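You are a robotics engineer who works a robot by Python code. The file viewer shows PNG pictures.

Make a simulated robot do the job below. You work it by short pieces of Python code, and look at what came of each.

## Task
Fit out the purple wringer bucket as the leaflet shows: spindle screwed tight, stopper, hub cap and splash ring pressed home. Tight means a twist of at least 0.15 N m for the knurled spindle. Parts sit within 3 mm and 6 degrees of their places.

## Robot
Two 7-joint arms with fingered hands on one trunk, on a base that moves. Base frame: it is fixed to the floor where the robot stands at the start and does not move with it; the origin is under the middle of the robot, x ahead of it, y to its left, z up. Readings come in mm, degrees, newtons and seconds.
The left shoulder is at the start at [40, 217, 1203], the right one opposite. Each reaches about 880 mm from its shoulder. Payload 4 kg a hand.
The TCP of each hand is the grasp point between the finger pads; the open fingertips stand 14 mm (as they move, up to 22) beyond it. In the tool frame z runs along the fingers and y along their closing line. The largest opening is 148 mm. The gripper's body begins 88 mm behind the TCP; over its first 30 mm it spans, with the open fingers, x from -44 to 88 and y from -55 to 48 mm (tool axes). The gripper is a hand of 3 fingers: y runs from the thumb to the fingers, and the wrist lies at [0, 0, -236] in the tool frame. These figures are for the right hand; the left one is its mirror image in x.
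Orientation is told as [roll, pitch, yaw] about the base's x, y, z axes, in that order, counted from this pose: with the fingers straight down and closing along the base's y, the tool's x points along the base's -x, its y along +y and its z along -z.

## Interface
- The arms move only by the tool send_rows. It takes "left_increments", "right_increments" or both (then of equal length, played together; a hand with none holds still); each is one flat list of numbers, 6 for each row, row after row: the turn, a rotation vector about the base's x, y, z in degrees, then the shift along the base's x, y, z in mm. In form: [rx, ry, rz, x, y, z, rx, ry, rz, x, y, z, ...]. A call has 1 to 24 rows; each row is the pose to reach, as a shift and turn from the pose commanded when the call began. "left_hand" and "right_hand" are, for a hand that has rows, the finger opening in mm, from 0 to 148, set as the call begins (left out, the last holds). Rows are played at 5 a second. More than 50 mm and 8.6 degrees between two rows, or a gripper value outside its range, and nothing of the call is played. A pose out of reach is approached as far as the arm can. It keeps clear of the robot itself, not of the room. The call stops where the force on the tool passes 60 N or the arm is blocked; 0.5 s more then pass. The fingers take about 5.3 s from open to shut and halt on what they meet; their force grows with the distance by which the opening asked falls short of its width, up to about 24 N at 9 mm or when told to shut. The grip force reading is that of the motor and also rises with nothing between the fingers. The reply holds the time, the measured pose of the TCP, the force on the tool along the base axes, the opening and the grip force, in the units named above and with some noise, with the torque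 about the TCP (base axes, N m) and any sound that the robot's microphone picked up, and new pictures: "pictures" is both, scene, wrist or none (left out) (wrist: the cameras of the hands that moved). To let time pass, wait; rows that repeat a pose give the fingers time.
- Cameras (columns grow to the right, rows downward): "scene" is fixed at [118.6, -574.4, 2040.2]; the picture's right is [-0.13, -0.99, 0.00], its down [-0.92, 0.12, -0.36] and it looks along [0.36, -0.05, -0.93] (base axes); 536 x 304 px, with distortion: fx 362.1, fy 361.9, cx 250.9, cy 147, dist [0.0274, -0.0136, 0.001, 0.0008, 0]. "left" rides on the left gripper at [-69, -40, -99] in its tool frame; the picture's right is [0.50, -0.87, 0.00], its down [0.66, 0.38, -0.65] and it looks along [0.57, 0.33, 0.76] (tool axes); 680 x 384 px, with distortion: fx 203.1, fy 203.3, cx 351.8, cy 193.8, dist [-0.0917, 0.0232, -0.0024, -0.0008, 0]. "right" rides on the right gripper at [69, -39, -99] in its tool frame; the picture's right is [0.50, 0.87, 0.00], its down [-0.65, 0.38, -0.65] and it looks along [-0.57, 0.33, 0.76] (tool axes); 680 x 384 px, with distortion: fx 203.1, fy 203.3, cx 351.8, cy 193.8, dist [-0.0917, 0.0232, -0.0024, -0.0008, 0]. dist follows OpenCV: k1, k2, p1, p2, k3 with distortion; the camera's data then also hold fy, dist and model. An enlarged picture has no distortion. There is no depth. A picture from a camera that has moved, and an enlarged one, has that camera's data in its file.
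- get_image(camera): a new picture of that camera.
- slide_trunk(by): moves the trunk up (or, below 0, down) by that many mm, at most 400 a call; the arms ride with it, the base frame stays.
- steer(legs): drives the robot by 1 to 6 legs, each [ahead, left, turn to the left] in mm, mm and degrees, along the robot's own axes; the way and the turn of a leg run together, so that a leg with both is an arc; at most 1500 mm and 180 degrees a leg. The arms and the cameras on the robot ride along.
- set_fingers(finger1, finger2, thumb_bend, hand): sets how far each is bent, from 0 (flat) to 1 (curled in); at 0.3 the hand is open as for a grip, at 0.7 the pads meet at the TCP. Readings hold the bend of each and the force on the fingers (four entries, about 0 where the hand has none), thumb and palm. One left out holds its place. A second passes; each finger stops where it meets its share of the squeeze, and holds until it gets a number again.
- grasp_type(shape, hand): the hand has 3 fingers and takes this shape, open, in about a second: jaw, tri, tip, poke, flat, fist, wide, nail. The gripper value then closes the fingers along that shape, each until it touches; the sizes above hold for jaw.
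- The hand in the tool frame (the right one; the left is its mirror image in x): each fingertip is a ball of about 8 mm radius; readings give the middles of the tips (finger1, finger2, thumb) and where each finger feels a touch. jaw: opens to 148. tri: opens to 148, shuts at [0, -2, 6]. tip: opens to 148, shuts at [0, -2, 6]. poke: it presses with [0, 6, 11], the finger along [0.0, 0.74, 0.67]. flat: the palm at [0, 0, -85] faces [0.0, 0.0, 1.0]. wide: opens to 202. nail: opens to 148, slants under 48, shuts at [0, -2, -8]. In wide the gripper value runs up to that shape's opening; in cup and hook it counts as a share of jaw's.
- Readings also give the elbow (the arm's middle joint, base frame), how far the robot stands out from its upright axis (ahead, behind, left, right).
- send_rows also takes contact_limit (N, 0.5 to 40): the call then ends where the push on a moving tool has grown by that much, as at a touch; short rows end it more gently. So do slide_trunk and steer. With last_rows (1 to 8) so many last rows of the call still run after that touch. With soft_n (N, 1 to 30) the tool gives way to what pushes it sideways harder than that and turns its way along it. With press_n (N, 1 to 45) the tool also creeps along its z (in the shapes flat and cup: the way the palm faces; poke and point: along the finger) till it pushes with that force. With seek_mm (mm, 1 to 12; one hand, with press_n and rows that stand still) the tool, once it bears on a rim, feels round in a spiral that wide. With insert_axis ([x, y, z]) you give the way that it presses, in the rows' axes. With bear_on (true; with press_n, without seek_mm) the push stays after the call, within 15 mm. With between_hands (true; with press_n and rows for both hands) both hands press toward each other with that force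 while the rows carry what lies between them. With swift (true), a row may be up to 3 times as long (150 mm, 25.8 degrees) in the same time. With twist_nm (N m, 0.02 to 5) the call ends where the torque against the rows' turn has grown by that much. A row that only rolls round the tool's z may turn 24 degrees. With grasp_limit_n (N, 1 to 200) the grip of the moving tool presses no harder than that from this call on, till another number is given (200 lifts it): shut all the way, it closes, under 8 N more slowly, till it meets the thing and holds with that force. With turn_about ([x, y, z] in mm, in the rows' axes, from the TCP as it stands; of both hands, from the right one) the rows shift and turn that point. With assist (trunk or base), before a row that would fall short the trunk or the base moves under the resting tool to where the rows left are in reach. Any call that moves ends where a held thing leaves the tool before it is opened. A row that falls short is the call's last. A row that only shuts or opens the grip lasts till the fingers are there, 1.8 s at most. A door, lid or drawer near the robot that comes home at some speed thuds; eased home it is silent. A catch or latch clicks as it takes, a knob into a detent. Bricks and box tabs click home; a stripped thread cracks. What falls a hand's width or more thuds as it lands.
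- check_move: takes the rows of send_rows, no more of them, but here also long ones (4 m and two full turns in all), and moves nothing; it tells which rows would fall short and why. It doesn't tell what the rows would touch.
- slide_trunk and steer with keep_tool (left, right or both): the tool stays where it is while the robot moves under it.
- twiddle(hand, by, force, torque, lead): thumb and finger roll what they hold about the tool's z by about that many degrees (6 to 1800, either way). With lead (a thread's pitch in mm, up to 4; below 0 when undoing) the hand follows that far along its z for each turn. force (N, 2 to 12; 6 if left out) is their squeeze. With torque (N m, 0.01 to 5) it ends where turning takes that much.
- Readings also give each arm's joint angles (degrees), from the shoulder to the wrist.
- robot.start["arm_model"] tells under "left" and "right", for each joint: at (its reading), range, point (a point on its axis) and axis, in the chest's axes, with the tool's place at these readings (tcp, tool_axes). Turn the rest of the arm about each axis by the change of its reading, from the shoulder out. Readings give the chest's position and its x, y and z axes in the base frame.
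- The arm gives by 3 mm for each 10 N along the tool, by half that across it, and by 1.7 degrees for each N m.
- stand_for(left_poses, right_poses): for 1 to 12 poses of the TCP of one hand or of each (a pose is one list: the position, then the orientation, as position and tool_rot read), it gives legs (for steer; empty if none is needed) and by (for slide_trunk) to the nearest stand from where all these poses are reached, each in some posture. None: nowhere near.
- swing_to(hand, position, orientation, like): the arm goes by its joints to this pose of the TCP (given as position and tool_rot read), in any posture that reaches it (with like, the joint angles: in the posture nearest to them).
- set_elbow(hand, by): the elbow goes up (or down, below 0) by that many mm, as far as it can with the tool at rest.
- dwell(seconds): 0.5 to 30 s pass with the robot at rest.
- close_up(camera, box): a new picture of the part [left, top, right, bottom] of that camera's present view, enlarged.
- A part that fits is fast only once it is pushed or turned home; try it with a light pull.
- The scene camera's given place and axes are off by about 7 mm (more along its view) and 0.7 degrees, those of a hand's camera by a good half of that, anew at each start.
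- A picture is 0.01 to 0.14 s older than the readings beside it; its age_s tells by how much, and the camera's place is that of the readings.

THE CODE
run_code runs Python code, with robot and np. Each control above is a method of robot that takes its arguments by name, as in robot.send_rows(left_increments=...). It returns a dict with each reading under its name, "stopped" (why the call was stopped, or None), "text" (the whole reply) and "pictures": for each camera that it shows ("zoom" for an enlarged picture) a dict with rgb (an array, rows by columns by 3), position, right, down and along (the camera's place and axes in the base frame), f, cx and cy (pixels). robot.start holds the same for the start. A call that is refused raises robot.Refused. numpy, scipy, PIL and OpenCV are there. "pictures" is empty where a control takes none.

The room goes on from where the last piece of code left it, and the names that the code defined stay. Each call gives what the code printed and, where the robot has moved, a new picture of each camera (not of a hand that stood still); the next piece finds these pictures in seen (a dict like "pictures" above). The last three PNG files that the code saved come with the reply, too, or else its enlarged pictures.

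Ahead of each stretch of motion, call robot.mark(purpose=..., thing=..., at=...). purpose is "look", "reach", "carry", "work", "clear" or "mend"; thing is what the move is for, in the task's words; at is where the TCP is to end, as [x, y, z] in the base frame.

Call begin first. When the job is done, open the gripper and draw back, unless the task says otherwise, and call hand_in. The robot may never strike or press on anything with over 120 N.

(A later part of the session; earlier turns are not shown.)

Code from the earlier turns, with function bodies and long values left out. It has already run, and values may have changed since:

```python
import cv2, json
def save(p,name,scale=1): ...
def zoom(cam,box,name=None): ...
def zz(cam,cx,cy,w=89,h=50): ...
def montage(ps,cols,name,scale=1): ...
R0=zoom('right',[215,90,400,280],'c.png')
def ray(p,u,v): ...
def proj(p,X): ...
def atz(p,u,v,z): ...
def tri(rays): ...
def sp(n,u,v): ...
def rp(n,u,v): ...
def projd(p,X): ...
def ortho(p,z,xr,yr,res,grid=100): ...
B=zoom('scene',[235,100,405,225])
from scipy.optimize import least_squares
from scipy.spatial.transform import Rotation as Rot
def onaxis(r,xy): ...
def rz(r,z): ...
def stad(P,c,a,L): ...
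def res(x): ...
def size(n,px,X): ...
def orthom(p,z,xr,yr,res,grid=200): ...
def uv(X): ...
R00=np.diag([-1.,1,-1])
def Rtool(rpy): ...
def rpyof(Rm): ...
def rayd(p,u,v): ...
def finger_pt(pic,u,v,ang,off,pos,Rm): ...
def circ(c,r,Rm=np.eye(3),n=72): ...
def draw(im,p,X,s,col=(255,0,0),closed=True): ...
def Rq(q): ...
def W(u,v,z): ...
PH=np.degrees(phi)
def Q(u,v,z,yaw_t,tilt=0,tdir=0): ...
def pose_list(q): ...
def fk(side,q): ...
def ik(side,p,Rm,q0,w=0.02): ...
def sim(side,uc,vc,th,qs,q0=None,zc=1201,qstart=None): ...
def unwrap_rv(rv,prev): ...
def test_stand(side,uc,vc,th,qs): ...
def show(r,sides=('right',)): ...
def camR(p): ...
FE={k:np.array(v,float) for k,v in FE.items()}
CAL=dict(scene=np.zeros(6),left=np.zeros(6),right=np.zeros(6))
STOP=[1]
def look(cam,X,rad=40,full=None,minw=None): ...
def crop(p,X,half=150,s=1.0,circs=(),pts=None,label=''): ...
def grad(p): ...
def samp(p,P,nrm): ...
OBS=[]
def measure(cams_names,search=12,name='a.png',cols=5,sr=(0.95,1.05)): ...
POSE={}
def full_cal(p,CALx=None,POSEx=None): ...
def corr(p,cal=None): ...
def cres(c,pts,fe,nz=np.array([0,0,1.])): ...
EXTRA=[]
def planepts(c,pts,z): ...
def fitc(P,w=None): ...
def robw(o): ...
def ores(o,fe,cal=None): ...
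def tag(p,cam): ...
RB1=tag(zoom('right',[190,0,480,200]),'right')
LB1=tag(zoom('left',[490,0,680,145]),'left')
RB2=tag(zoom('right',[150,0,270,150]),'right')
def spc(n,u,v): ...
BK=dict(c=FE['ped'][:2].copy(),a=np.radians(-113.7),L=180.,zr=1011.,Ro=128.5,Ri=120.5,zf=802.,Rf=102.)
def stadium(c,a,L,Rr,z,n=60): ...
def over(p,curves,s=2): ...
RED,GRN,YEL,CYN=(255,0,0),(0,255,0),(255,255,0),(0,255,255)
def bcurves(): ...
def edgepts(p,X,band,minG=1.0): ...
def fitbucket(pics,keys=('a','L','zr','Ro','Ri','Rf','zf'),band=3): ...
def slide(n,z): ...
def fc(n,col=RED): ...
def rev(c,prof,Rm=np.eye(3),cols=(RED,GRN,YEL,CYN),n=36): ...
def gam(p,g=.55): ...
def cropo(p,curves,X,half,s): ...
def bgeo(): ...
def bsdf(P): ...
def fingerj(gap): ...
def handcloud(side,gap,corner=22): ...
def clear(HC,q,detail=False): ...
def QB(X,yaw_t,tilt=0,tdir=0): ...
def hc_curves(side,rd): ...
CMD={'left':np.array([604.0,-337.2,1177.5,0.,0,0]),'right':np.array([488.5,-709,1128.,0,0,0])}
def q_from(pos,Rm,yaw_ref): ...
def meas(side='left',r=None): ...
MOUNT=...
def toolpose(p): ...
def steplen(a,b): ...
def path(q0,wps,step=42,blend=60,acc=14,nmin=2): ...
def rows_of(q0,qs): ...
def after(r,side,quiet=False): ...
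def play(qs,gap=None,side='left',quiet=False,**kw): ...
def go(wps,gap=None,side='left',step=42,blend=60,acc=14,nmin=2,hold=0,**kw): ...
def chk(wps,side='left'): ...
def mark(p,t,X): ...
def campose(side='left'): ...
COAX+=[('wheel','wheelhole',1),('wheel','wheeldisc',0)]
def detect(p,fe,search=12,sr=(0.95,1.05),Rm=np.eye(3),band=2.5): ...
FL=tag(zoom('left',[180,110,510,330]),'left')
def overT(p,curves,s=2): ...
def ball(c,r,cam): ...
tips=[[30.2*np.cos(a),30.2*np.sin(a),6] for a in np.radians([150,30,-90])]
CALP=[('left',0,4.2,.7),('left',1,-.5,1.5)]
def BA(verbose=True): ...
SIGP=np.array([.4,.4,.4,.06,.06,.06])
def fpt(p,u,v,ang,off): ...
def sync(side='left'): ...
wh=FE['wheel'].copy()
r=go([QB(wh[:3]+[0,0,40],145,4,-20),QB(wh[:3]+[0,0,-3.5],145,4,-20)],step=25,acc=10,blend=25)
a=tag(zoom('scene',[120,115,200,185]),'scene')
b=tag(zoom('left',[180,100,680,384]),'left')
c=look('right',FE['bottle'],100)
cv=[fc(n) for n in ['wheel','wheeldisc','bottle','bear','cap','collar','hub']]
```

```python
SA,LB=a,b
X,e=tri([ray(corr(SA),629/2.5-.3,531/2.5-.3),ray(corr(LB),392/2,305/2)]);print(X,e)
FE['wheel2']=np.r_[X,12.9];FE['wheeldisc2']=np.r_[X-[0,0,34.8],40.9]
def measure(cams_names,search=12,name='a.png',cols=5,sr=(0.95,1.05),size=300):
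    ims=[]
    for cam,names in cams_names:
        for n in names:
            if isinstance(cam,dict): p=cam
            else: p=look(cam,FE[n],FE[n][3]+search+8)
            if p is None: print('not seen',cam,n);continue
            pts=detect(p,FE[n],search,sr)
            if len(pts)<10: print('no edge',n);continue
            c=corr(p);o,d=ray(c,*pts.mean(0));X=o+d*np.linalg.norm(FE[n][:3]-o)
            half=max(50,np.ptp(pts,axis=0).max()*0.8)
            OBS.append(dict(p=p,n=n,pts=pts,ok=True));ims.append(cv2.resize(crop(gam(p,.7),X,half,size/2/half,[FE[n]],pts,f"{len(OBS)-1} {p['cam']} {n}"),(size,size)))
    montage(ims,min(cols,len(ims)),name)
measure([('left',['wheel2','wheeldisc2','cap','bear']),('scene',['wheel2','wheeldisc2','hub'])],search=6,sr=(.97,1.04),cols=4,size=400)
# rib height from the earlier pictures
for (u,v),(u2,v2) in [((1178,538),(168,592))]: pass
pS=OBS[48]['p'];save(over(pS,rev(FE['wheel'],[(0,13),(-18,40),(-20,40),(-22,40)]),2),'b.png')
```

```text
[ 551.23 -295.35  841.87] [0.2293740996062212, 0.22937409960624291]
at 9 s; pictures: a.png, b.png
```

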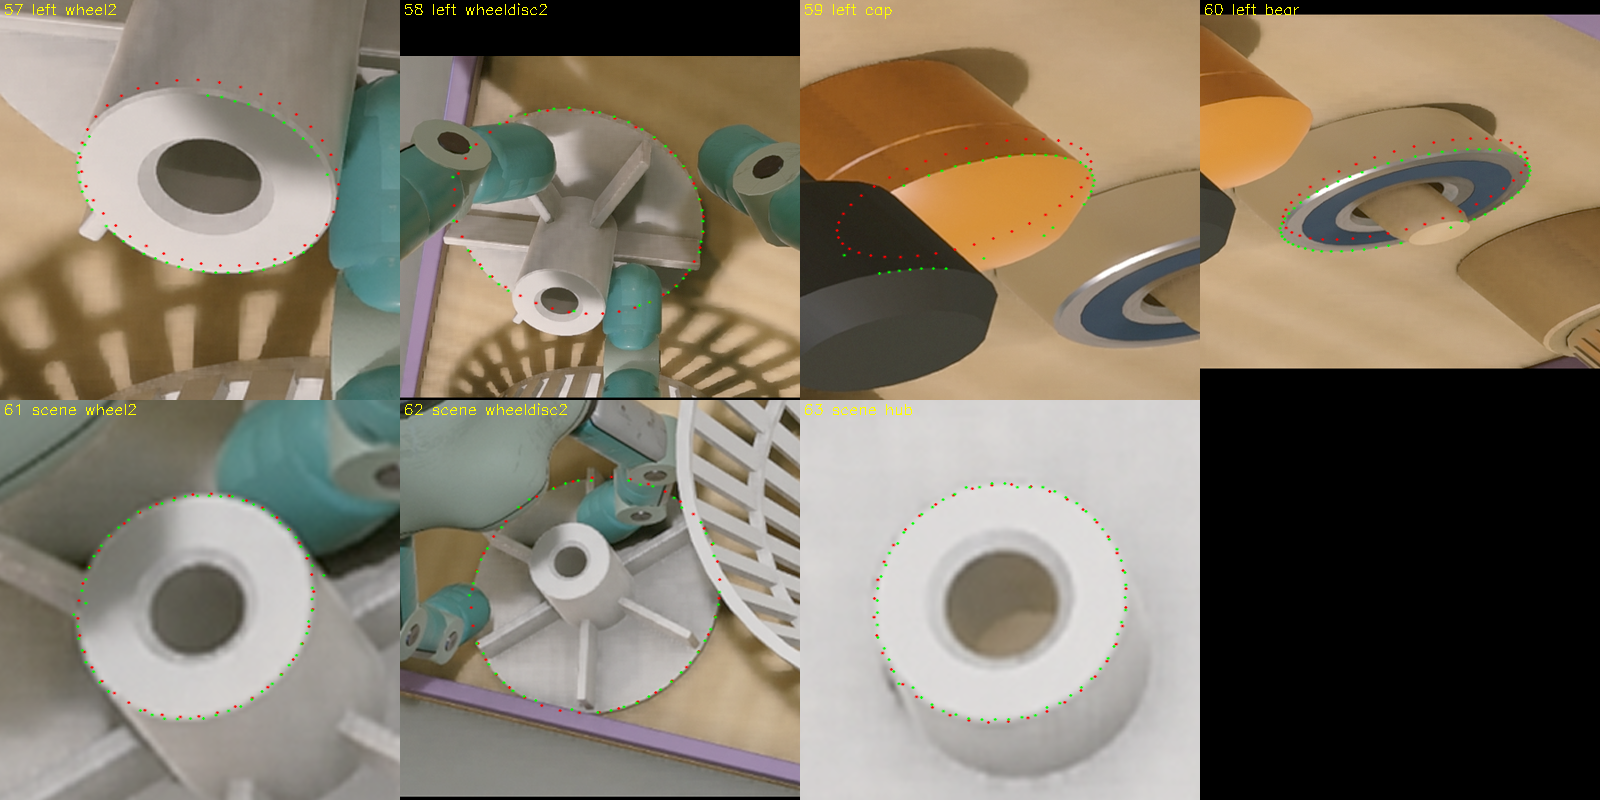

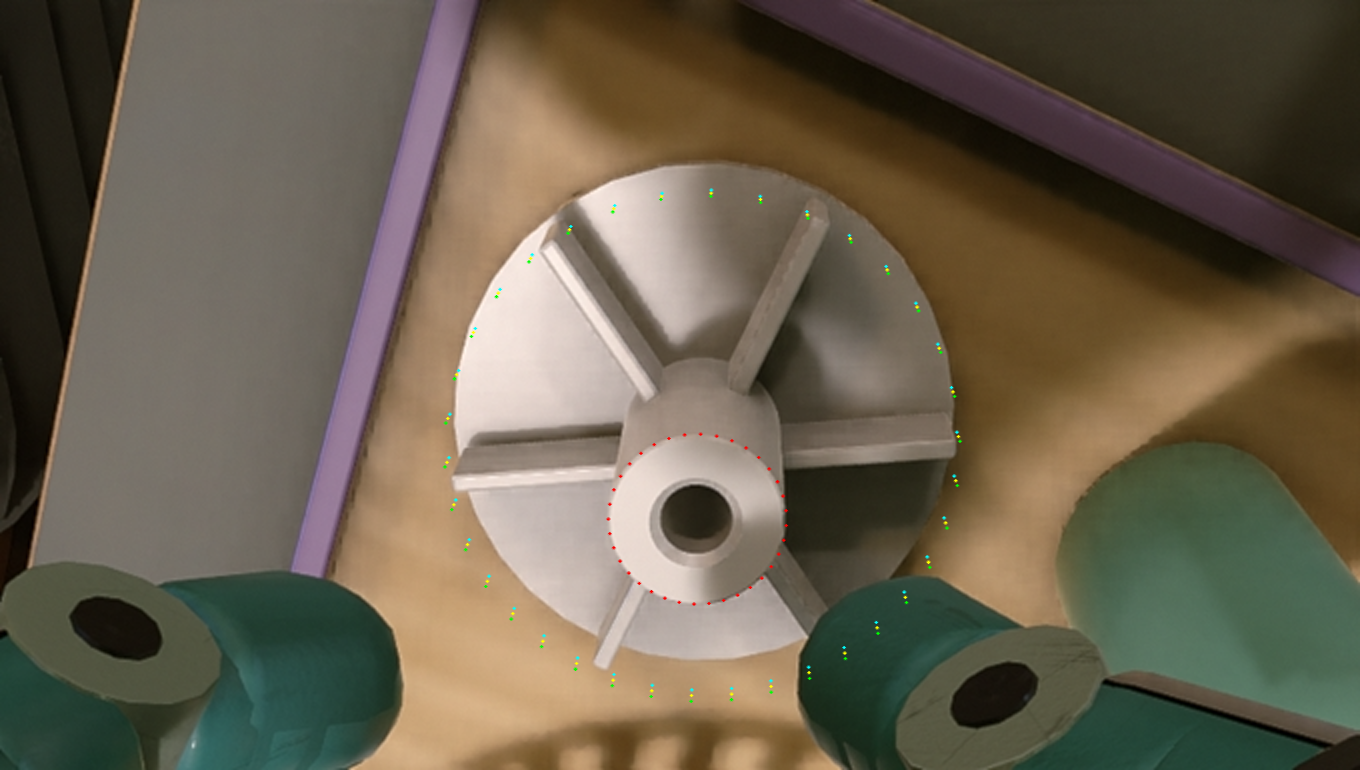

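```python
OBS[59]['ok']=False
COAX.append(('wheel2','wheeldisc2',0));EXTRA+=[([('wheel',2,1),('wheel2',2,-1)],0,.1),([('wheel',3,1),('wheel2',3,-1)],0,.05),([('wheeldisc',2,1),('wheeldisc2',2,-1)],0,.1),([('wheeldisc',3,1),('wheeldisc2',3,-1)],0,.05)]
BA(['wheel','wheel2','wheeldisc2','hub','bottle','ped'])
SB=tag(zoom('scene',[160,120,230,185]),'scene')
P=np.array([(740,420),(1060,123),(1333,380),(1030,686),(800,240),(1260,195),(1260,570),(810,600)])/2.5-.3
for z in (880,890,900,910): print(z,fitc(planepts(corr(SA),P,z)))
R0['cam']='right';R0['stop']=0
P2=np.array([(516,378),(680,271),(850,410),(710,524),(560,470),(800,318)])/2
for z in (880,890,900,910): print(z,fitc(planepts(corr(R0),P2,z)))
```

```text
bottle [ 653.66 -290.42  914.96   11.55] sd [0.87 0.75 2.14] uv [715.27  -3.19]
hub [ 558.91 -433.21  828.5    13.72] sd [0.63 0.67 2.02] uv [ 685.9  -172.02]
ped [ 484.82 -730.23  875.76   16.93] sd [1.25 1.05 4.05] uv [ 737.44 -473.77]
wheel [ 571.86 -272.96  842.38   12.72] sd [0.45 0.62 2.  ] uv [633.34 -20.08]
wheel2 [ 551.3  -295.22  842.44   12.71] sd [0.49 0.65 2.  ] uv [623.47 -48.73]
wheeldisc2 [ 551.24 -295.05  807.13   40.82] sd [0.48 0.65 2.09] uv [623.34 -48.6 ]
left [ 3.64 -1.4  -3.71  0.05 -0.11  0.24] [0.54 1.14 1.87 0.18 0.11 0.16]
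pose rms [0.21 0.24 0.16 0.01 0.03 0.04] now [ 0.19 -0.4   0.2   0.02  0.03 -0.05] bad []
880 [ 567.63 -430.51   92.43]
890 [ 563.76 -431.76   91.62]
900 [ 559.89 -433.     90.82]
910 [ 556.03 -434.25   90.01]
880 [ 575.48 -429.5    96.67]
890 [ 566.59 -431.29   93.9 ]
900 [ 557.7  -433.08   91.12]
910 [ 548.81 -434.87   88.34]
at 9 s; pictures: 191_zoom.png
```

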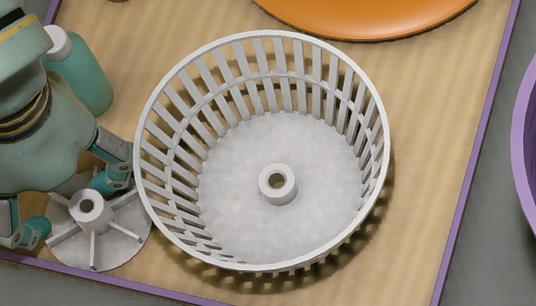

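```python
def fingerj(gap):
    tip=np.array([gap/2+8,6.]);b=np.array([38,-92.]);Ls=np.array([54,33,22.5])
    def fkf(x):
        a=np.array([x[0],x[0]-x[1],x[0]-1.75*x[1]]);return np.vstack([b,b+np.cumsum(Ls[:,None]*np.c_[np.sin(a),np.cos(a)],0)])
    return fkf(least_squares(lambda x:fkf(x)[-1]-tip,[.3,.6]).x)
for g in (0,14,22,45,148): print(g,fingerj(g).round().tolist())
def handcloud(side,gap):
    P=[];sx=1 if side=='right' else -1;gaps=gap if np.ndim(gap) else [gap]*3
    for a,g in zip(np.radians([30,150,-90]),gaps):
        J=fingerj(g)
        for i,(ra,rb) in enumerate([(10,10),(10,9),(9,8)]):
            for s in np.linspace(0,1,7):
                q=J[i]+(J[i+1]-J[i])*s;P.append([q[0]*np.cos(a),q[0]*np.sin(a),q[1],ra+(rb-ra)*s,0])
    for z in np.linspace(-88,-136,7):
        for a in np.radians(np.arange(0,360,10)): P.append([46*np.cos(a),48*np.sin(a),z,0,1])
    c=np.array([69,-39.5,-99]);al=np.array([-.57,.33,.76]);ri=np.array([.5,.87,0]);dn=np.array([-.65,.38,-.65])
    for i in (-11,0,11):
        for j in (-11,0,11):
            for k in (-2,-13,-26): P.append([*(c+i*ri+j*dn+k*al),0,2])
    for rr in (55,65,75): P.append([rr*.866,-rr*.5,-112,7,2])
    for z,rr in [(-145,34),(-155,36),(-165,37),(-175,40),(-185,46),(-195,52),(-205,56),(-220,58),(-236,60)]:
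        for a in np.radians(np.arange(0,360,15)): P.append([rr*np.cos(a),rr*np.sin(a),z,0,3])
    P=np.array(P);P[:,0]*=sx;return P
BK['c']=FE['ped'][:2].copy();BK['zr']+=2;BK['zf']+=2;fitbucket([B,RB1,LB1,RB2]);c2=bgeo();pn=FE['pintop']
HC=handcloud('left',28);HC2=handcloud('left',36);res_=[]
for yaw in list(range(20,100,5))+list(range(150,260,5)):
  for tilt,tdir in [(0,0)]+[(t,d) for t in (2,4,6) for d in (-90,-110,-130,-150)]:
    c=[clear(HC,QB([*pn[:2],z],yaw,tilt,tdir)) for z in (862,872)]+[clear(HC2,QB([*pn[:2],z],yaw,tilt,tdir)) for z in (842,858)]
    res_.append((round(float(min(c)),1),yaw,tilt,tdir))
res_.sort(reverse=True)
for t in (0,2,4,6): print([x for x in res_ if x[2]==t][:5],[x for x in res_ if x[2]==t and x[1]<100][:2])
def traysdf(P):
    def box(dr,dz): return np.hypot(np.maximum(dr,0),np.maximum(dz,0))+np.minimum(np.maximum(dr,dz),0)
    z=P[:,2];bk=box(np.linalg.norm(P[:,:2]-FE['hub'][:2],axis=1)-np.interp(z,[803,895],[62,91]),z-901)
    bo=box(np.linalg.norm(P[:,:2]-FE['bottle'][:2],axis=1)-np.interp(z,[885,898],[20,12]),z-917)
    return np.c_[bk,bo]
def tclear(HC,q): return (traysdf(q[:3]+HC[:,:3]@Rq(q).T)-HC[:,3:4]).min(0).round(1)
sync();H45=handcloud('left',45);print(tclear(H45,CMD['left']))
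w2=FE['wheel2']
for yaw in (75,90,100,110,195,207): print(yaw,tclear(H45,QB(w2[:3],yaw,4,yaw-185)),tclear(H45,QB(w2[:3]+[0,0,20],yaw,4,yaw-185)))
```

```text
0 [[38.0, -92.0], [40.0, -38.0], [25.0, -9.0], [8.0, 6.0]]
14 [[38.0, -92.0], [46.0, -39.0], [32.0, -9.0], [15.0, 6.0]]
22 [[38.0, -92.0], [49.0, -39.0], [36.0, -9.0], [19.0, 6.0]]
45 [[38.0, -92.0], [56.0, -41.0], [47.0, -10.0], [30.0, 6.0]]
148 [[38.0, -92.0], [69.0, -48.0], [79.0, -16.0], [82.0, 6.0]]
{'c': array([ 484.73, -730.28]), 'a': np.float64(-1.97), 'L': np.float64(178.71), 'zr': np.float64(1013.15), 'Ro': np.float64(126.26), 'Ri': np.float64(118.0), 'zf': np.float64(799.67), 'Rf': np.float64(101.05)} -112.95072924573081 0.368281701385186
[(-0.3, 95, 0, 0), (-0.4, 255, 0, 0), (-0.5, 90, 0, 0), (-0.6, 245, 0, 0), (-0.6, 80, 0, 0)] [(-0.3, 95, 0, 0), (-0.5, 90, 0, 0)]
[(4.2, 95, 2, -90), (4.1, 255, 2, -90), (3.9, 245, 2, -90), (3.9, 95, 2, -110), (3.8, 255, 2, -110)] [(4.2, 95, 2, -90), (3.9, 95, 2, -110)]
[(6.8, 30, 4, -90), (6.7, 35, 4, -110), (6.5, 30, 4, -110), (5.8, 195, 4, -90), (5.7, 35, 4, -90)] [(6.8, 30, 4, -90), (6.7, 35, 4, -110)]
[(8.4, 35, 6, -130), (7.4, 30, 6, -130), (7.1, 35, 6, -110), (6.0, 30, 6, -110), (5.8, 40, 6, -130)] [(8.4, 35, 6, -130), (7.4, 30, 6, -130)]
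cam-cmd [-0.72 -0.39  0.13 -0.04  0.02  0.11]
[ 8.  20.7]
75 [ 6.5 26.6] [ 5.6 45. ]
90 [15.1 30.1] [14.7 33.7]
100 [ 6.2 22.8] [ 4.8 27.9]
110 [-1.9 17.8] [-4.3 24.3]
195 [10.4 39. ] [ 8.3 41.7]
207 [18.  27.7] [18.4 31.9]
at 9 s; pictures: none, as the robot has not moved
```

```python
q0=CMD['left'].copy()
a=q0.copy();a[2]=868;a[3]-=8
b=QB(np.r_[(q0[:2]*.5+w2[:2]*.5),872],105,4.3,-50)
wp=[a,b,QB(np.r_[w2[:2],872],88,4.5,-62),QB(np.r_[w2[:2],841.5],88,4.5,-62)]
qs=path(q0,wp,step=36,blend=[12,40,10],acc=7);print(len(qs),np.min([tclear(H45,q) for q in qs],0),chk(wp))
print(qs[:,:4])
```

```text
15 [ 1.5 10.8] every row is in reach
[[ 571.36 -273.06  841.87  120.12]
 [ 571.36 -273.06  850.5   117.86]
 [ 571.33 -273.1   863.09  114.46]
 [ 570.32 -274.22  868.42  109.93]
 [ 568.54 -276.18  869.12  104.27]
 [ 566.72 -278.19  869.85   98.46]
 [ 564.89 -280.21  870.58   92.64]
 [ 563.05 -282.25  871.3    86.83]
 [ 560.72 -284.81  871.8    81.01]
 [ 557.72 -288.13  872.     75.19]
 [ 554.59 -291.59  872.     69.87]
 [ 552.12 -294.32  871.88   65.69]
 [ 551.3  -295.22  857.28   64.3 ]
 [ 551.3  -295.22  846.1    64.3 ]
 [ 551.3  -295.22  841.5    64.3 ]]
at 9 s; pictures: scene
```

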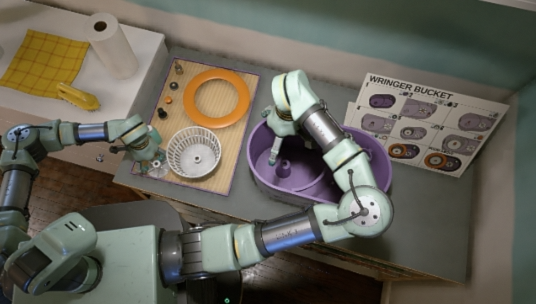

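```python
a=q0.copy();a[2]=868;a[1]+=2
b=QB(np.r_[(q0[:2]*.75+w2[:2]*.25),872],106,4.3,-50)
wp=[a,b,QB(np.r_[w2[:2],872],88,4.5,-62),QB(np.r_[w2[:2],841.5],88,4.5,-62)]
qs=path(q0,wp,step=36,blend=[10,40,10],acc=5);c_=np.min([tclear(H45,q) for q in qs],0);print(len(qs),c_)
assert c_.min()>5
mark('mend','rinse wheel',wp[-1]);r=play(qs);campose()
measure([('left',['wheel2','wheeldisc2'])],search=4,sr=(.97,1.04),cols=4,size=400)
```

```text
18 [3.1 8.3]
Traceback (most recent call last):
  File "code34", line 6, in <module>
    assert c_.min()>5
           ^^^^^^^^^^
AssertionError
at 9 s; pictures: none, as the robot has not moved
```

```python
for q in qs: print(q[:4],tclear(H45,q))
a=q0.copy();a[2]=868;a[1]+=3
b=QB(np.r_[q0[:2]+[-12,0],872],112,4.3,-50)
wp=[a,b,QB(np.r_[w2[:2],872],88,4.5,-62),QB(np.r_[w2[:2],841.5],88,4.5,-62)]
qs=path(q0,wp,step=36,blend=[10,50,10],acc=5);c_=np.min([tclear(H45,q) for q in qs],0);print(len(qs),c_)
```

```text
[ 571.36 -272.76  842.16  121.26] [ 6.9 22.5]
[ 571.36 -272.15  851.38  121.26] [ 4.6 27.1]
[ 571.31 -271.32  865.21  120.88] [ 4. 29.]
[ 570.9  -271.75  868.37  117.7 ] [ 4.1 27.2]
[ 570.39 -272.52  868.77  113.73] [ 3.4 23.9]
[ 569.78 -273.44  869.26  108.96] [ 3.1 20.2]
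[ 569.06 -274.52  869.83  103.39] [ 3.6 16.3]
[ 568.32 -275.63  870.42   97.67] [ 4.7 12.4]
[ 567.59 -276.73  871.01   91.95] [6.6 9.3]
[ 566.62 -278.08  871.56   86.23] [9.  8.3]
[ 564.18 -280.95  871.9    80.5 ] [10.9 11.1]
[ 560.39 -285.18  872.     75.17] [12.3 18. ]
[ 556.6  -289.36  872.     70.64] [13.7 24.8]
[ 553.48 -292.81  872.     66.91] [15.3 31. ]
[ 551.34 -295.17  865.05   64.35] [15.5 34.3]
[ 551.3  -295.22  852.58   64.3 ] [15.1 32.3]
[ 551.3  -295.22  844.73   64.3 ] [15.  30.7]
[ 551.3  -295.22  841.5    64.3 ] [15.  30.7]
18 [ 4.9 16.6]
at 9 s; pictures: none, as the robot has not moved
```

```python
mark('mend','rinse wheel',wp[-1]);r=play(qs);campose()
measure([('left',['wheel2','wheeldisc2'])],search=4,sr=(.97,1.04),cols=4,size=400)
```

```text
t 13.3 stopped: None
left pos [550.4, -296.1, 839.7] rot [2.5, -3.8, 64.2] F [0.4, -0.4, -0.2] T [0.0, 0.01, 0.0]
  gap 45.0 grip 0.0 ff [0.1, 0.0, 0.1, 0.1, 0.0, 0.0] tips [[-25.6, 15.1, 6.6], [26.2, 15.3, 6.1], [0.0, -30.2, 5.1]]
  j [82.6, 3.9, -104.7, 100.4, -128.8, 97.0, 43.3] elbow [560.3, -41.0, 1146.0]
  extra {"left joints allow a turn about the tool's z of": [220.0, -150.0]}
  meas-cmd [-0.9  -0.88 -1.8  -0.02  0.26 -0.02]
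cam-cmd [-2.16 -0.27  0.75  0.04  0.18 -0.06]
at 13 s; pictures: scene, left, a.png
```

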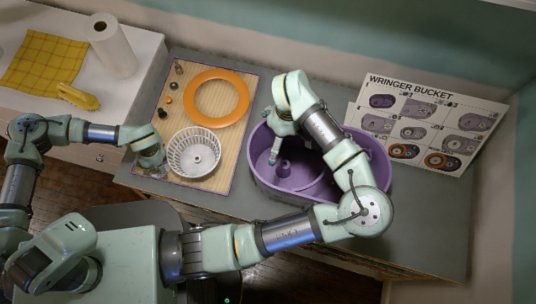

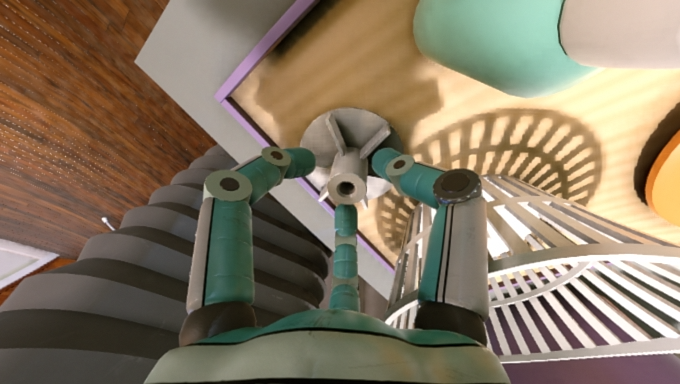

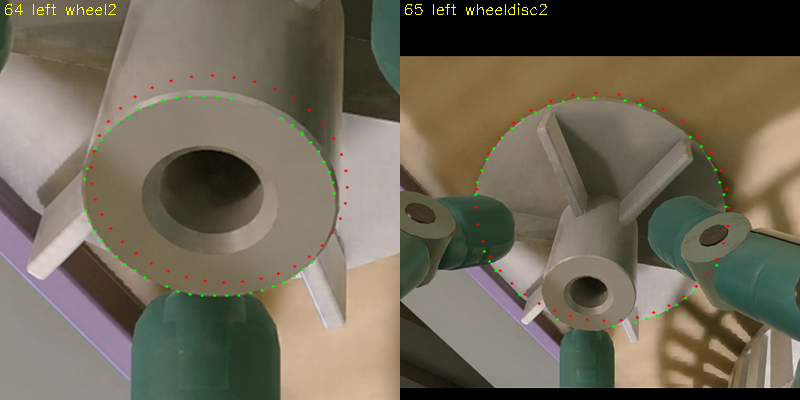

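```python
OBS[64]['ok']=False
mark('reach','rinse wheel',CMD['left'])
r=play([CMD['left'].copy()],gap=0,grasp_limit_n=14);print(r['text'].split('right_position')[0])
G=tag(zoom('left',[280,95,410,225]),'left');save(over(gam(G,.7),[fc('wheel2'),fc('wheeldisc2')]),'a.png')
```

```text
t 15.1 stopped: None
left pos [550.7, -296.1, 839.7] rot [2.5, -3.9, 64.2] F [0.3, -0.6, 0.1] T [0.02, 0.0, 0.02]
  gap 22.8 grip 9.8 ff [8.5, 8.7, 0.0, 0.0, 8.9, 0.0] tips [[-13.9, 8.6, 5.7], [14.6, 8.3, 6.1], [-0.2, -20.7, 4.8]]
  j [82.6, 3.9, -104.7, 100.4, -128.8, 97.0, 43.3] elbow [560.3, -41.0, 1146.0]
  extra {'left_mean force': [0.4, -0.28, 0.06], 'left_touch': [[-10.2, 5.3, 4.9], [9.6, 6.0, 6.2], [0.9, -14.8, 6.1]], 'right_mean force': [0.01, -0.03, 0.07], "left joints allow a turn about the tool's z of": [220.0, -150.0]}
  meas-cmd [-0.6  -0.88 -1.8  -0.01  0.22 -0.11]
clock: 15.1
left_position: [550.7, -296.1, 839.7]
left_tool_rot: [2.5, -3.9, 64.2]
left_contact_force: [0.3, -0.6, 0.1]
left_mean force: [0.4, -0.28, 0.06]
left_torque: [0.02, 0.0, 0.02]
left_finger_gap: 22.8
left_gripper_force: 9.8
left_shape: jaw
left_bend: [0.66, 0.65, 0.63]
left_finger forces: [8.5, 8.7, 0.0, 0.0, 8.9, 0.0]
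left_fingertips: [[-13.9, 8.6, 5.7], [14.6, 8.3, 6.1], [-0.2, -20.7, 4.8]]
left_touch: [[-10.2, 5.3, 4.9], [9.6, 6.0, 6.2], [0.9, -14.8, 6.1]]
left_joint angles: [82.6, 3.9, -104.7, 100.4, -128.8, 97.0, 43.3]
left_elbow: [560.3, -41.0, 1146.0]
at 15 s; pictures: scene, left, a.png
```

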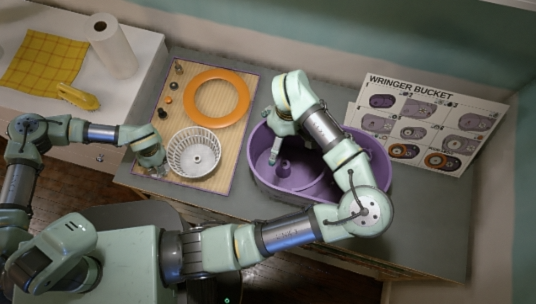

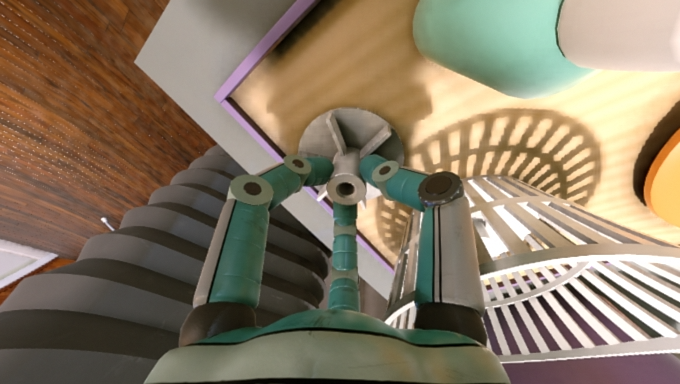

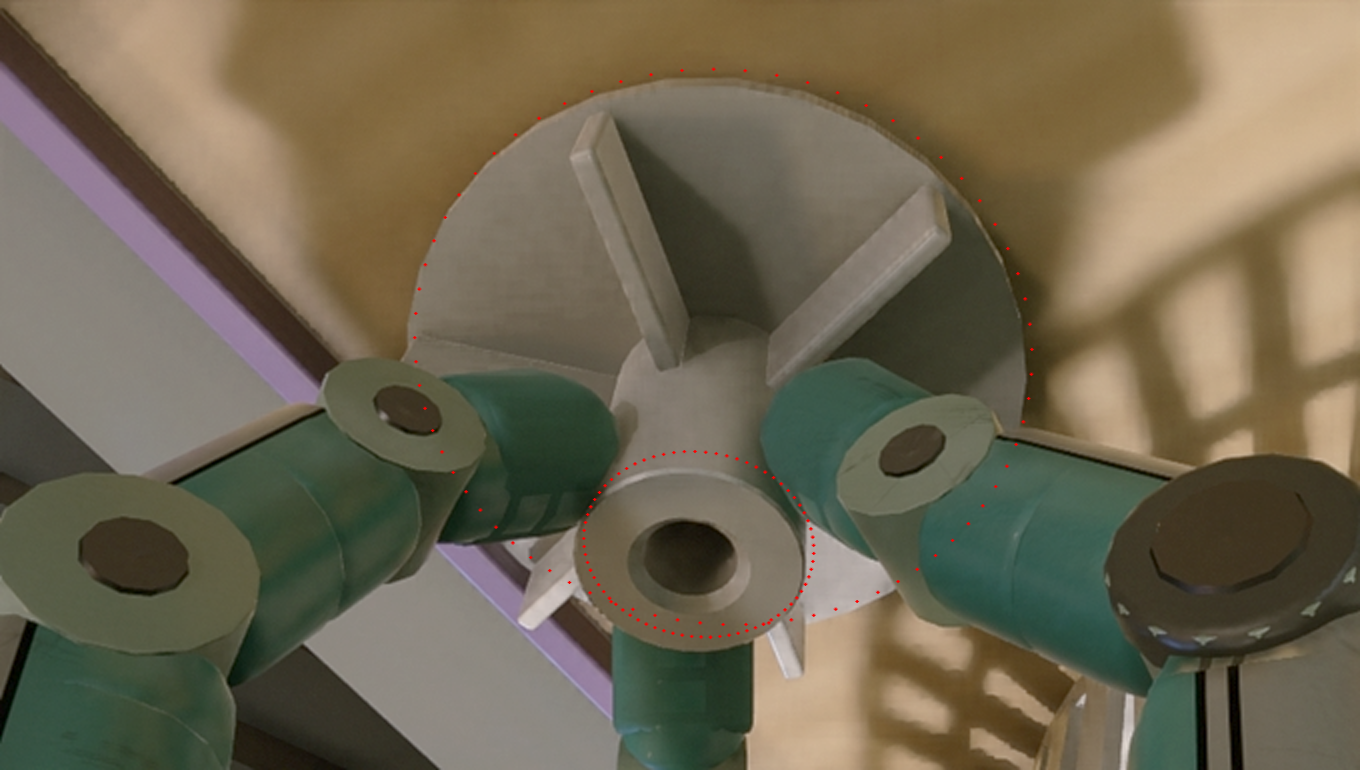

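```python
def sync(side='left'):
    CMD[side]=(campose(side)+meas(side))/2
sync();q0=CMD['left'].copy()
def rotq(q,deg,c_from,c_to):
    Rz=Rot.from_euler('z',deg,degrees=True).as_matrix();o=q.copy()
    o[:2]=(Rz[:2,:2]@(q[:2]-c_from[:2]))+c_to[:2];o[3]+=deg;o[4:]=Rz[:2,:2]@q[4:];return o
C1=np.array([158.4,-252.3]);C2=W(252,-304,0)[:2];TURN=PH-50
entry=QB(np.r_[pn[:2],1095]+W(-18,-16,0),35,4.5,-115)
pre=rotq(entry,-TURN,C2,C1);print(pre)
a=q0+[3,4,14,0,0,0];b=q0+[8,20,50,0,0,0];c=q0+[15,35,150,4,0,0]
print(chk([a,b,c,pre]))
mark('carry','rinse wheel',np.r_[pn[:2],843])
r=go([a,b,c,pre],blend=[7,25,60],acc=9)
def fitrev(p,x0,prof,band=4,iters=3,show_=None,minG=1.0,axprior=None):
    # solid of revolution in the tool frame: x0=[x,y,z,ax,ay]; axis 'up' = -z of the tool tilted by ax, ay (deg)
    pt,Rt=toolpose(p);pp=dict(p);pp['stop']=None;c=corr(pp);x=np.array(x0,float)
    def frame(x):
        Rm=Rt@Rot.from_rotvec([x[3],x[4],0],degrees=True).as_matrix()@R00;return pt+Rt@x[:3],Rm
    for it in range(iters):
        o,Rm=frame(x);E=[edgepts(pp,circ(o+Rm[:,2]*dz,rr,Rm,90),band if it<iters-1 else 2.5,minG) for dz,rr in prof]
        def res(x):
            o,Rm=frame(x);out=[cres(c,e,np.r_[o+Rm[:,2]*dz,rr],Rm[:,2]) for e,(dz,rr) in zip(E,prof) if len(e)]
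            if axprior is not None: out.append(np.repeat((x[3:]-axprior)*.1,10))
            return np.concatenate(out)
        s=least_squares(res,x,loss='cauchy',f_scale=.15);x=s.x
    o,Rm=frame(x)
    if show_: save(over(gam(pp,.7),rev(o,prof,Rm,n=60)),show_)
    print('in hand',x,'med',np.median(abs(s.fun)).round(3),len(s.fun));return x
def intool(p,X,up=np.array([0,0,1.])):
    pt,Rt=toolpose(p);u=Rt.T@up;ax=np.cross([0,0,-1],u);n_=np.linalg.norm(ax)
    return np.r_[Rt.T@(np.array(X[:3])-pt),(ax/max(n_,1e-9)*np.degrees(np.arcsin(n_)))[:2]]
PW=[(0,12.85),(0,6.6),(-35,40.9)]
x0=intool(G,FE['wheel2'][:3]+[0,-1,2]);xg=fitrev(G,x0,PW,band=7)
G2=tag(zoom('left',[280,95,410,225]),'left');xw=fitrev(G2,xg,PW,band=7,show_='a.png')
```

```text
cam-cmd [-1.86 -0.27  0.91  0.08  0.14 -0.03]
[ 732.32 -125.34 1095.     85.      1.9    -4.08]
every row is in reach
t 18.4 stopped: None
left pos [733.1, -124.4, 1093.9] rot [2.0, -4.3, 84.9] F [-0.5, 0.3, -0.5] T [0.05, -0.02, 0.0]
  gap 22.7 grip 9.5 ff [8.5, 8.6, 0.1, 0.1, 8.2, 0.1] tips [[-13.9, 8.6, 5.7], [14.6, 8.3, 6.1], [-0.2, -20.7, 4.8]]
  j [110.8, 18.5, -104.3, 70.2, -109.1, 115.4, 5.6] elbow [528.3, 53.2, 1321.4]
  extra {'left_touch': [[-10.0, 4.9, 5.0], [9.5, 8.0, 5.7], [0.0, -13.8, 5.7]], "left joints allow a turn about the tool's z of": [170.0, -190.0]}
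  meas-cmd [ 0.78  0.94 -1.1  -0.02 -0.29 -0.38]
in hand [ 0.13  0.4  -0.74  3.77  2.03] med 0.211 230
in hand [ 0.23  0.14 -0.88  2.08  2.12] med 0.185 213
at 18 s; pictures: scene, left, a.png
```

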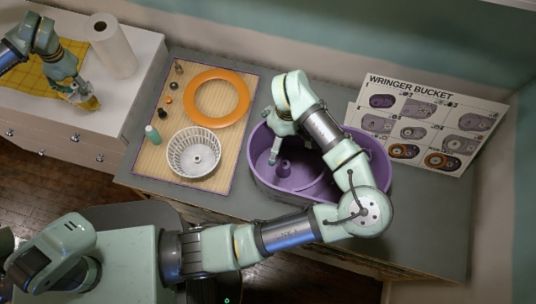

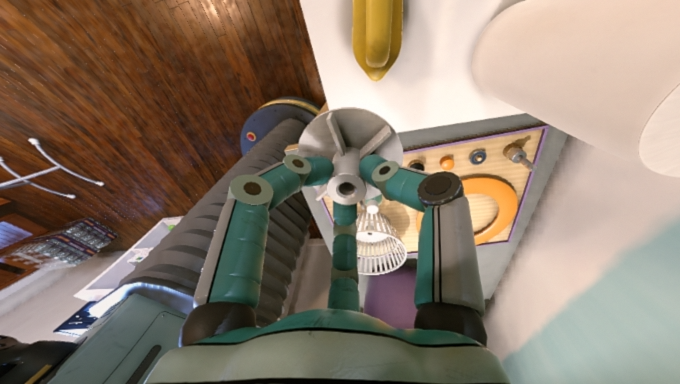

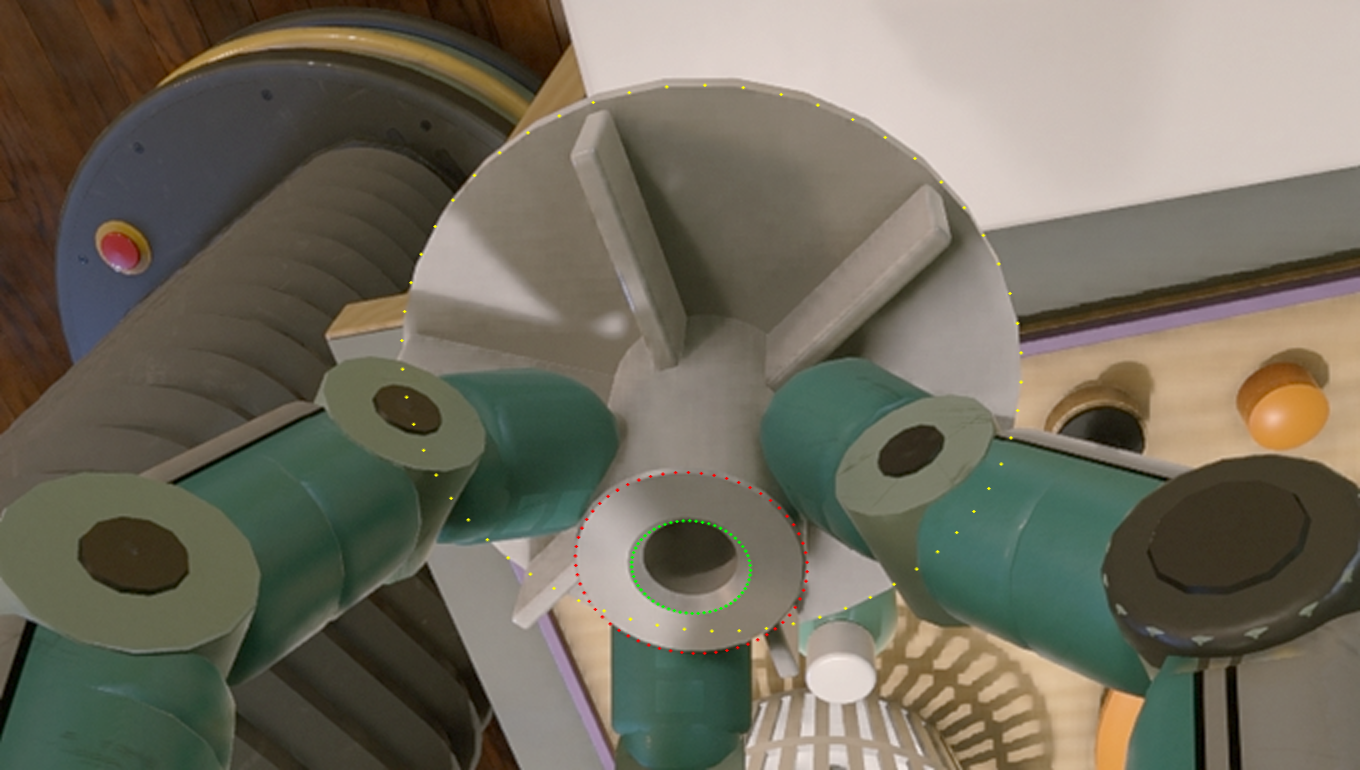

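```python
measure([('left',['cap','bear','collar','bottle'])],search=5,cols=4,name='b.png')
def arclegs(c_from,h_from,c_to,turn,n=2):
    legs=[];d=(np.array(c_to)-np.array(c_from))/n;t=np.radians(turn/n)
    for i in range(n):
        h=np.radians(h_from)+i*t;loc=np.array([[np.cos(h),np.sin(h)],[-np.sin(h),np.cos(h)]])@d
        M=np.array([[np.sin(t),-(1-np.cos(t))],[1-np.cos(t),np.sin(t)]])/t if abs(t)>1e-6 else np.eye(2)
        legs.append([round(float(x),1) for x in (*np.linalg.solve(M,loc),turn/n)])
    return legs
legs=arclegs(C1,0,C2,TURN);print(legs)
mark('carry','rinse wheel',entry)
r=robot.steer(legs=legs);CMD['left']=entry.copy();CMD['right'][3]+=TURN;after(r,'left');print(r['robot x, y, heading'],C2)
sync()
```

```text
[[-3.6, -69.5, -36.9], [38.8, -57.7, -36.9]]
t 22.7 stopped: None
left pos [386.8, -900.2, 1094.1] rot [2.0, -4.2, 10.6] F [0.2, 0.5, -0.1] T [0.0, 0.01, 0.0]
  gap 23.4 grip 9.8 ff [8.6, 9.9, 0.0, 0.0, 8.1, 0.1] tips [[-15.4, 9.6, 6.1], [15.2, 10.4, 5.2], [0.3, -18.6, 5.4]]
  j [110.8, 18.5, -104.3, 70.1, -109.1, 115.4, 5.7] elbow [500.8, -657.4, 1320.8]
  extra {'left_touch': [[-9.9, 6.1, 5.6], [10.1, 7.4, 7.2], [0.8, -14.5, 4.9]]}
  meas-cmd [-4.69 -5.33 -0.9  -0.63 -0.38  0.23]
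[104.8, -378.4, -74.1] [ 108.55 -379.65]
cam-cmd [-5.04 -5.46  0.38 -0.6  -0.29  0.2 ]
at 23 s; pictures: scene, right, left, b.png
```

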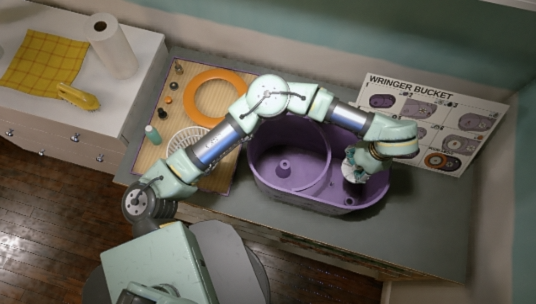

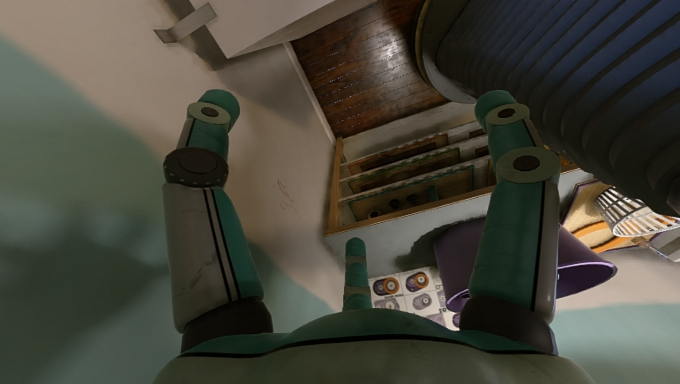

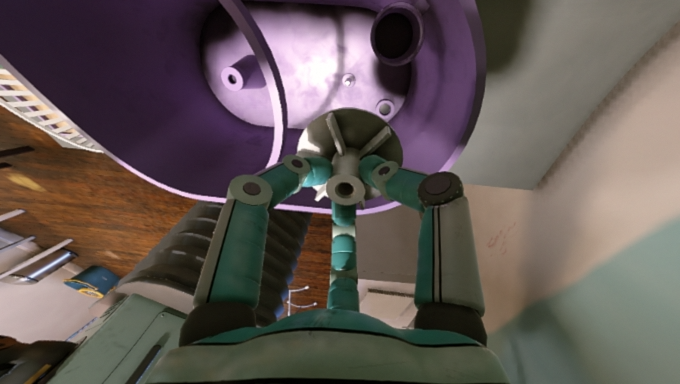

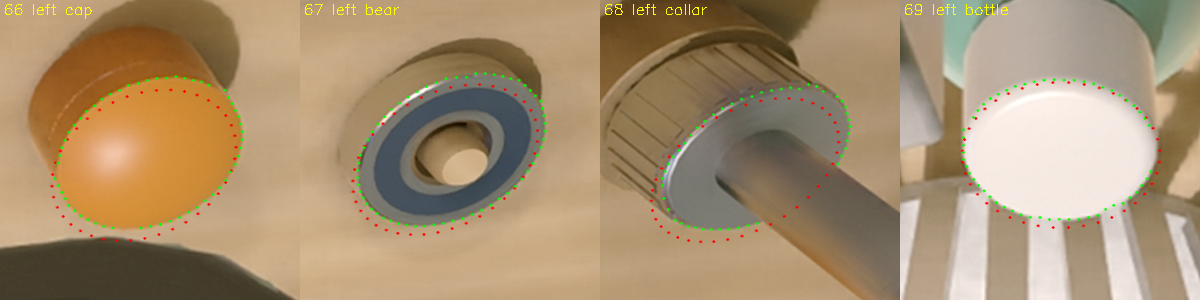

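```python
SIGP=np.array([.8,.8,.8,.08,.08,.08])
measure([('left',['ped','pedhole','pinbase','pintop','drain','drainhole','hold'])],search=5,cols=4,size=400)
G2=tag(zoom('left',[280,95,410,225]),'left');xw=fitrev(G2,xw,PW,band=7)
```

```text
in hand [-0.27  1.15 -0.86  2.88  3.32] med 0.117 224
at 23 s; pictures: a.png
```

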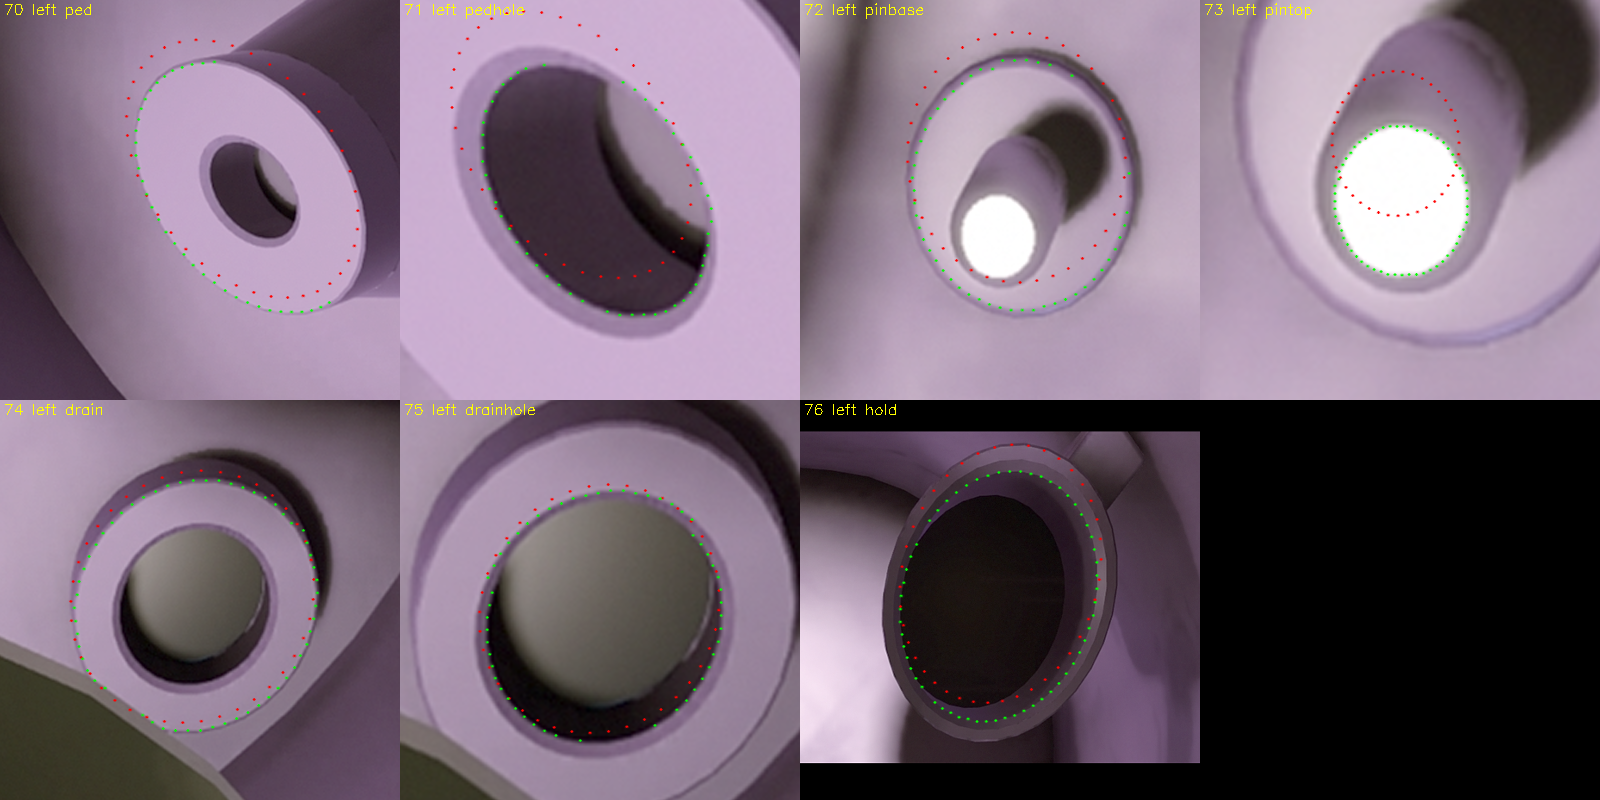

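```python
OBS[71]['ok']=False
EXTRA[:3]=[([('pintop',2,1),('pinbase',2,-1)],27,2),([('drain',2,1),('pinbase',2,-1)],11,2),([('ped',2,1),('pinbase',2,-1)],71,3)]
BA()
LB2=tag(zoom('left',[150,0,500,230]),'left');BK['c']=FE['ped'][:2].copy();fitbucket([B,RB1,LB1,RB2,LB2]);c2=bgeo()
save(over(gam(LB2,.7),bcurves()+rev(FE['hold'],[(0,25.5),(-48,25.5)])),'a.png')
for n in ['pintop','drain','hold']: print(n,uv(FE[n][:2]-c2),np.linalg.norm(FE[n][:2]-c2))
def part_frame(q,x):
    Rt=Rq(q);return q[:3]+Rt@x[:3],Rt@Rot.from_rotvec([x[3],x[4],0],degrees=True).as_matrix()@R00
def place_q(x,dz,X,yaw_t,extra=(0,0)):
    # hand pose that stands the held part upright (plus an extra lean) with its point dz (along its axis) at X
    def res(l):
        q=np.r_[0,0,0,yaw_t+PH,l];o,Rm=part_frame(q,x);return np.degrees(Rm[:2,2])-extra
    l=least_squares(res,[0.,0.]).x;q=np.r_[0,0,0,yaw_t+PH,l];o,Rm=part_frame(q,x);q[:3]=np.array(X[:3])-(o+Rm[:,2]*dz);return q
pn=FE['pintop'].copy();HC=handcloud('left',25)
for h,off in [(-27,(0,0)),(0,(0,0)),(6,(0,0)),(15,(-3,-3)),(30,(-10,-9)),(50,(-16,-14)),(80,(-18,-16)),(110,(-18,-16)),(140,(-18,-16)),(180,(-18,-16))]:
    q=place_q(xw,-38,pn[:3]+W(*off,h),35);o,Rm=part_frame(q,xw);print(h,q,clear(HC,q,True),bsdf(circ(o-Rm[:,2]*30,41)).min().round())
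```

```text
bear [ 870.05 -363.62  815.39   16.84] sd [0.97 0.85 2.05] uv [942.83  16.76]
bottle [ 653.04 -290.3   916.22   11.37] sd [0.69 0.64 1.9 ] uv [714.65  -3.33]
cap [ 809.33 -340.82  822.48   13.38] sd [0.85 0.78 2.  ] uv [878.06  13.23]
collar [ 935.38 -388.2   839.16   13.42] sd [1.1  0.94 2.07] uv [1012.53   20.51]
drain [ 345.91 -934.66  813.93   16.69] sd [1.07 1.04 2.56] uv [ 692.42 -716.79]
drainhole [ 346.02 -934.65  813.26   10.65] sd [1.07 1.04 2.56] uv [ 692.52 -716.74]
hold [ 452.45 -962.71  971.04   20.72] sd [0.99 0.96 2.55] uv [ 801.25 -699.66]
hub [ 558.4  -432.73  829.04   13.73] sd [0.6  0.6  1.88] uv [ 685.24 -171.79]
ped [ 483.03 -729.74  877.24   16.74] sd [0.79 0.79 2.24] uv [ 735.61 -474.04]
pedhole [ 482.98 -729.75  876.97    6.76] sd [0.8  0.79 2.29] uv [ 735.57 -474.07]
pinbase [ 412.16 -886.85  805.78   11.26] sd [0.98 0.96 2.54] uv [ 733.87 -646.39]
pintop [ 412.2  -886.82  832.83    3.56] sd [0.97 0.95 2.47] uv [ 733.89 -646.34]
wheel [ 571.6  -272.4   843.18   12.75] sd [0.56 0.6  1.88] uv [632.88 -19.67]
wheel2 [ 551.02 -294.68  843.23   12.73] sd [0.55 0.61 1.88] uv [623.   -48.35]
wheeldisc [ 571.58 -272.4   808.12   40.86] sd [0.56 0.61 1.92] uv [632.86 -19.68]
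wheeldisc2 [ 550.94 -294.52  808.07   40.87] sd [0.55 0.61 1.92] uv [622.86 -48.23]
left [ 3.79 -1.64 -4.74 -0.09 -0.2   0.25] [0.52 1.12 1.68 0.14 0.09 0.12]
pose rms [0.24 0.56 0.35 0.02 0.02 0.04] now [ 0.13 -0.11 -0.31  0.02 -0.   -0.  ] bad []
{'c': array([ 482.99, -729.85]), 'a': np.float64(-1.98), 'L': np.float64(178.85), 'zr': np.float64(1013.87), 'Ro': np.float64(126.28), 'Ri': np.float64(118.06), 'zf': np.float64(798.94), 'Rf': np.float64(102.15)} -113.19518250687713 0.35767555569152876
pintop [-3.31  6.67] 7.439972282210732
drain [-44.77 -63.78] 77.92823363403612
hold [ 64.05 -46.65] 79.2399421825627
-27 [ 412.2  -887.94  842.9    11.3    -2.69   -3.48] {'fing': [45.0, 53.0, 11.0], 'palm': [61.0, 19.0, 8.0], 'cam': [13.0, 63.0, 14.0], 'neck': [58.0, 21.0, 27.0]} 59.0
0 [ 412.2  -887.94  869.9    11.3    -2.69   -3.48] {'fing': [47.0, 29.0, 7.0], 'palm': [63.0, 9.0, 8.0], 'cam': [15.0, 52.0, 16.0], 'neck': [72.0, 24.0, 48.0]} 61.0
6 [ 412.2  -887.94  875.9    11.3    -2.69   -3.48] {'fing': [47.0, 24.0, 5.0], 'palm': [63.0, 8.0, 9.0], 'cam': [16.0, 51.0, 18.0], 'neck': [75.0, 25.0, 53.0]} 61.0
15 [ 408.25 -889.48  884.9    11.3    -2.69   -3.48] {'fing': [45.0, 19.0, 6.0], 'palm': [60.0, 11.0, 10.0], 'cam': [19.0, 52.0, 19.0], 'neck': [73.0, 32.0, 62.0]} 59.0
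30 [ 399.43 -892.16  899.9    11.3    -2.69   -3.48] {'fing': [38.0, 18.0, 13.0], 'palm': [52.0, 16.0, 21.0], 'cam': [26.0, 55.0, 25.0], 'neck': [69.0, 47.0, 77.0]} 53.0
50 [ 391.92 -894.33  919.9    11.3    -2.69   -3.48] {'fing': [33.0, 17.0, 19.0], 'palm': [46.0, 21.0, 40.0], 'cam': [37.0, 60.0, 43.0], 'neck': [74.0, 66.0, 98.0]} 41.0
80 [ 389.29 -895.35  949.9    11.3    -2.69   -3.48] {'fing': [33.0, 11.0, 24.0], 'palm': [49.0, 36.0, 68.0], 'cam': [57.0, 70.0, 73.0], 'neck': [94.0, 93.0, 127.0]} 26.0
110 [ 389.29 -895.35  979.9    11.3    -2.69   -3.48] {'fing': [35.0, 12.0, 32.0], 'palm': [67.0, 62.0, 98.0], 'cam': [77.0, 88.0, 103.0], 'neck': [120.0, 120.0, 156.0]} 26.0
140 [ 389.29 -895.35 1009.9    11.3    -2.69   -3.48] {'fing': [45.0, 21.0, 50.0], 'palm': [92.0, 90.0, 127.0], 'cam': [102.0, 111.0, 133.0], 'neck': [148.0, 149.0, 186.0]} 27.0
180 [ 389.29 -895.35 1049.9    11.3    -2.69   -3.48] {'fing': [64.0, 45.0, 79.0], 'palm': [128.0, 129.0, 167.0], 'cam': [139.0, 146.0, 173.0], 'neck': [186.0, 188.0, 225.0]} 23.0
at 23 s; pictures: a.png
```

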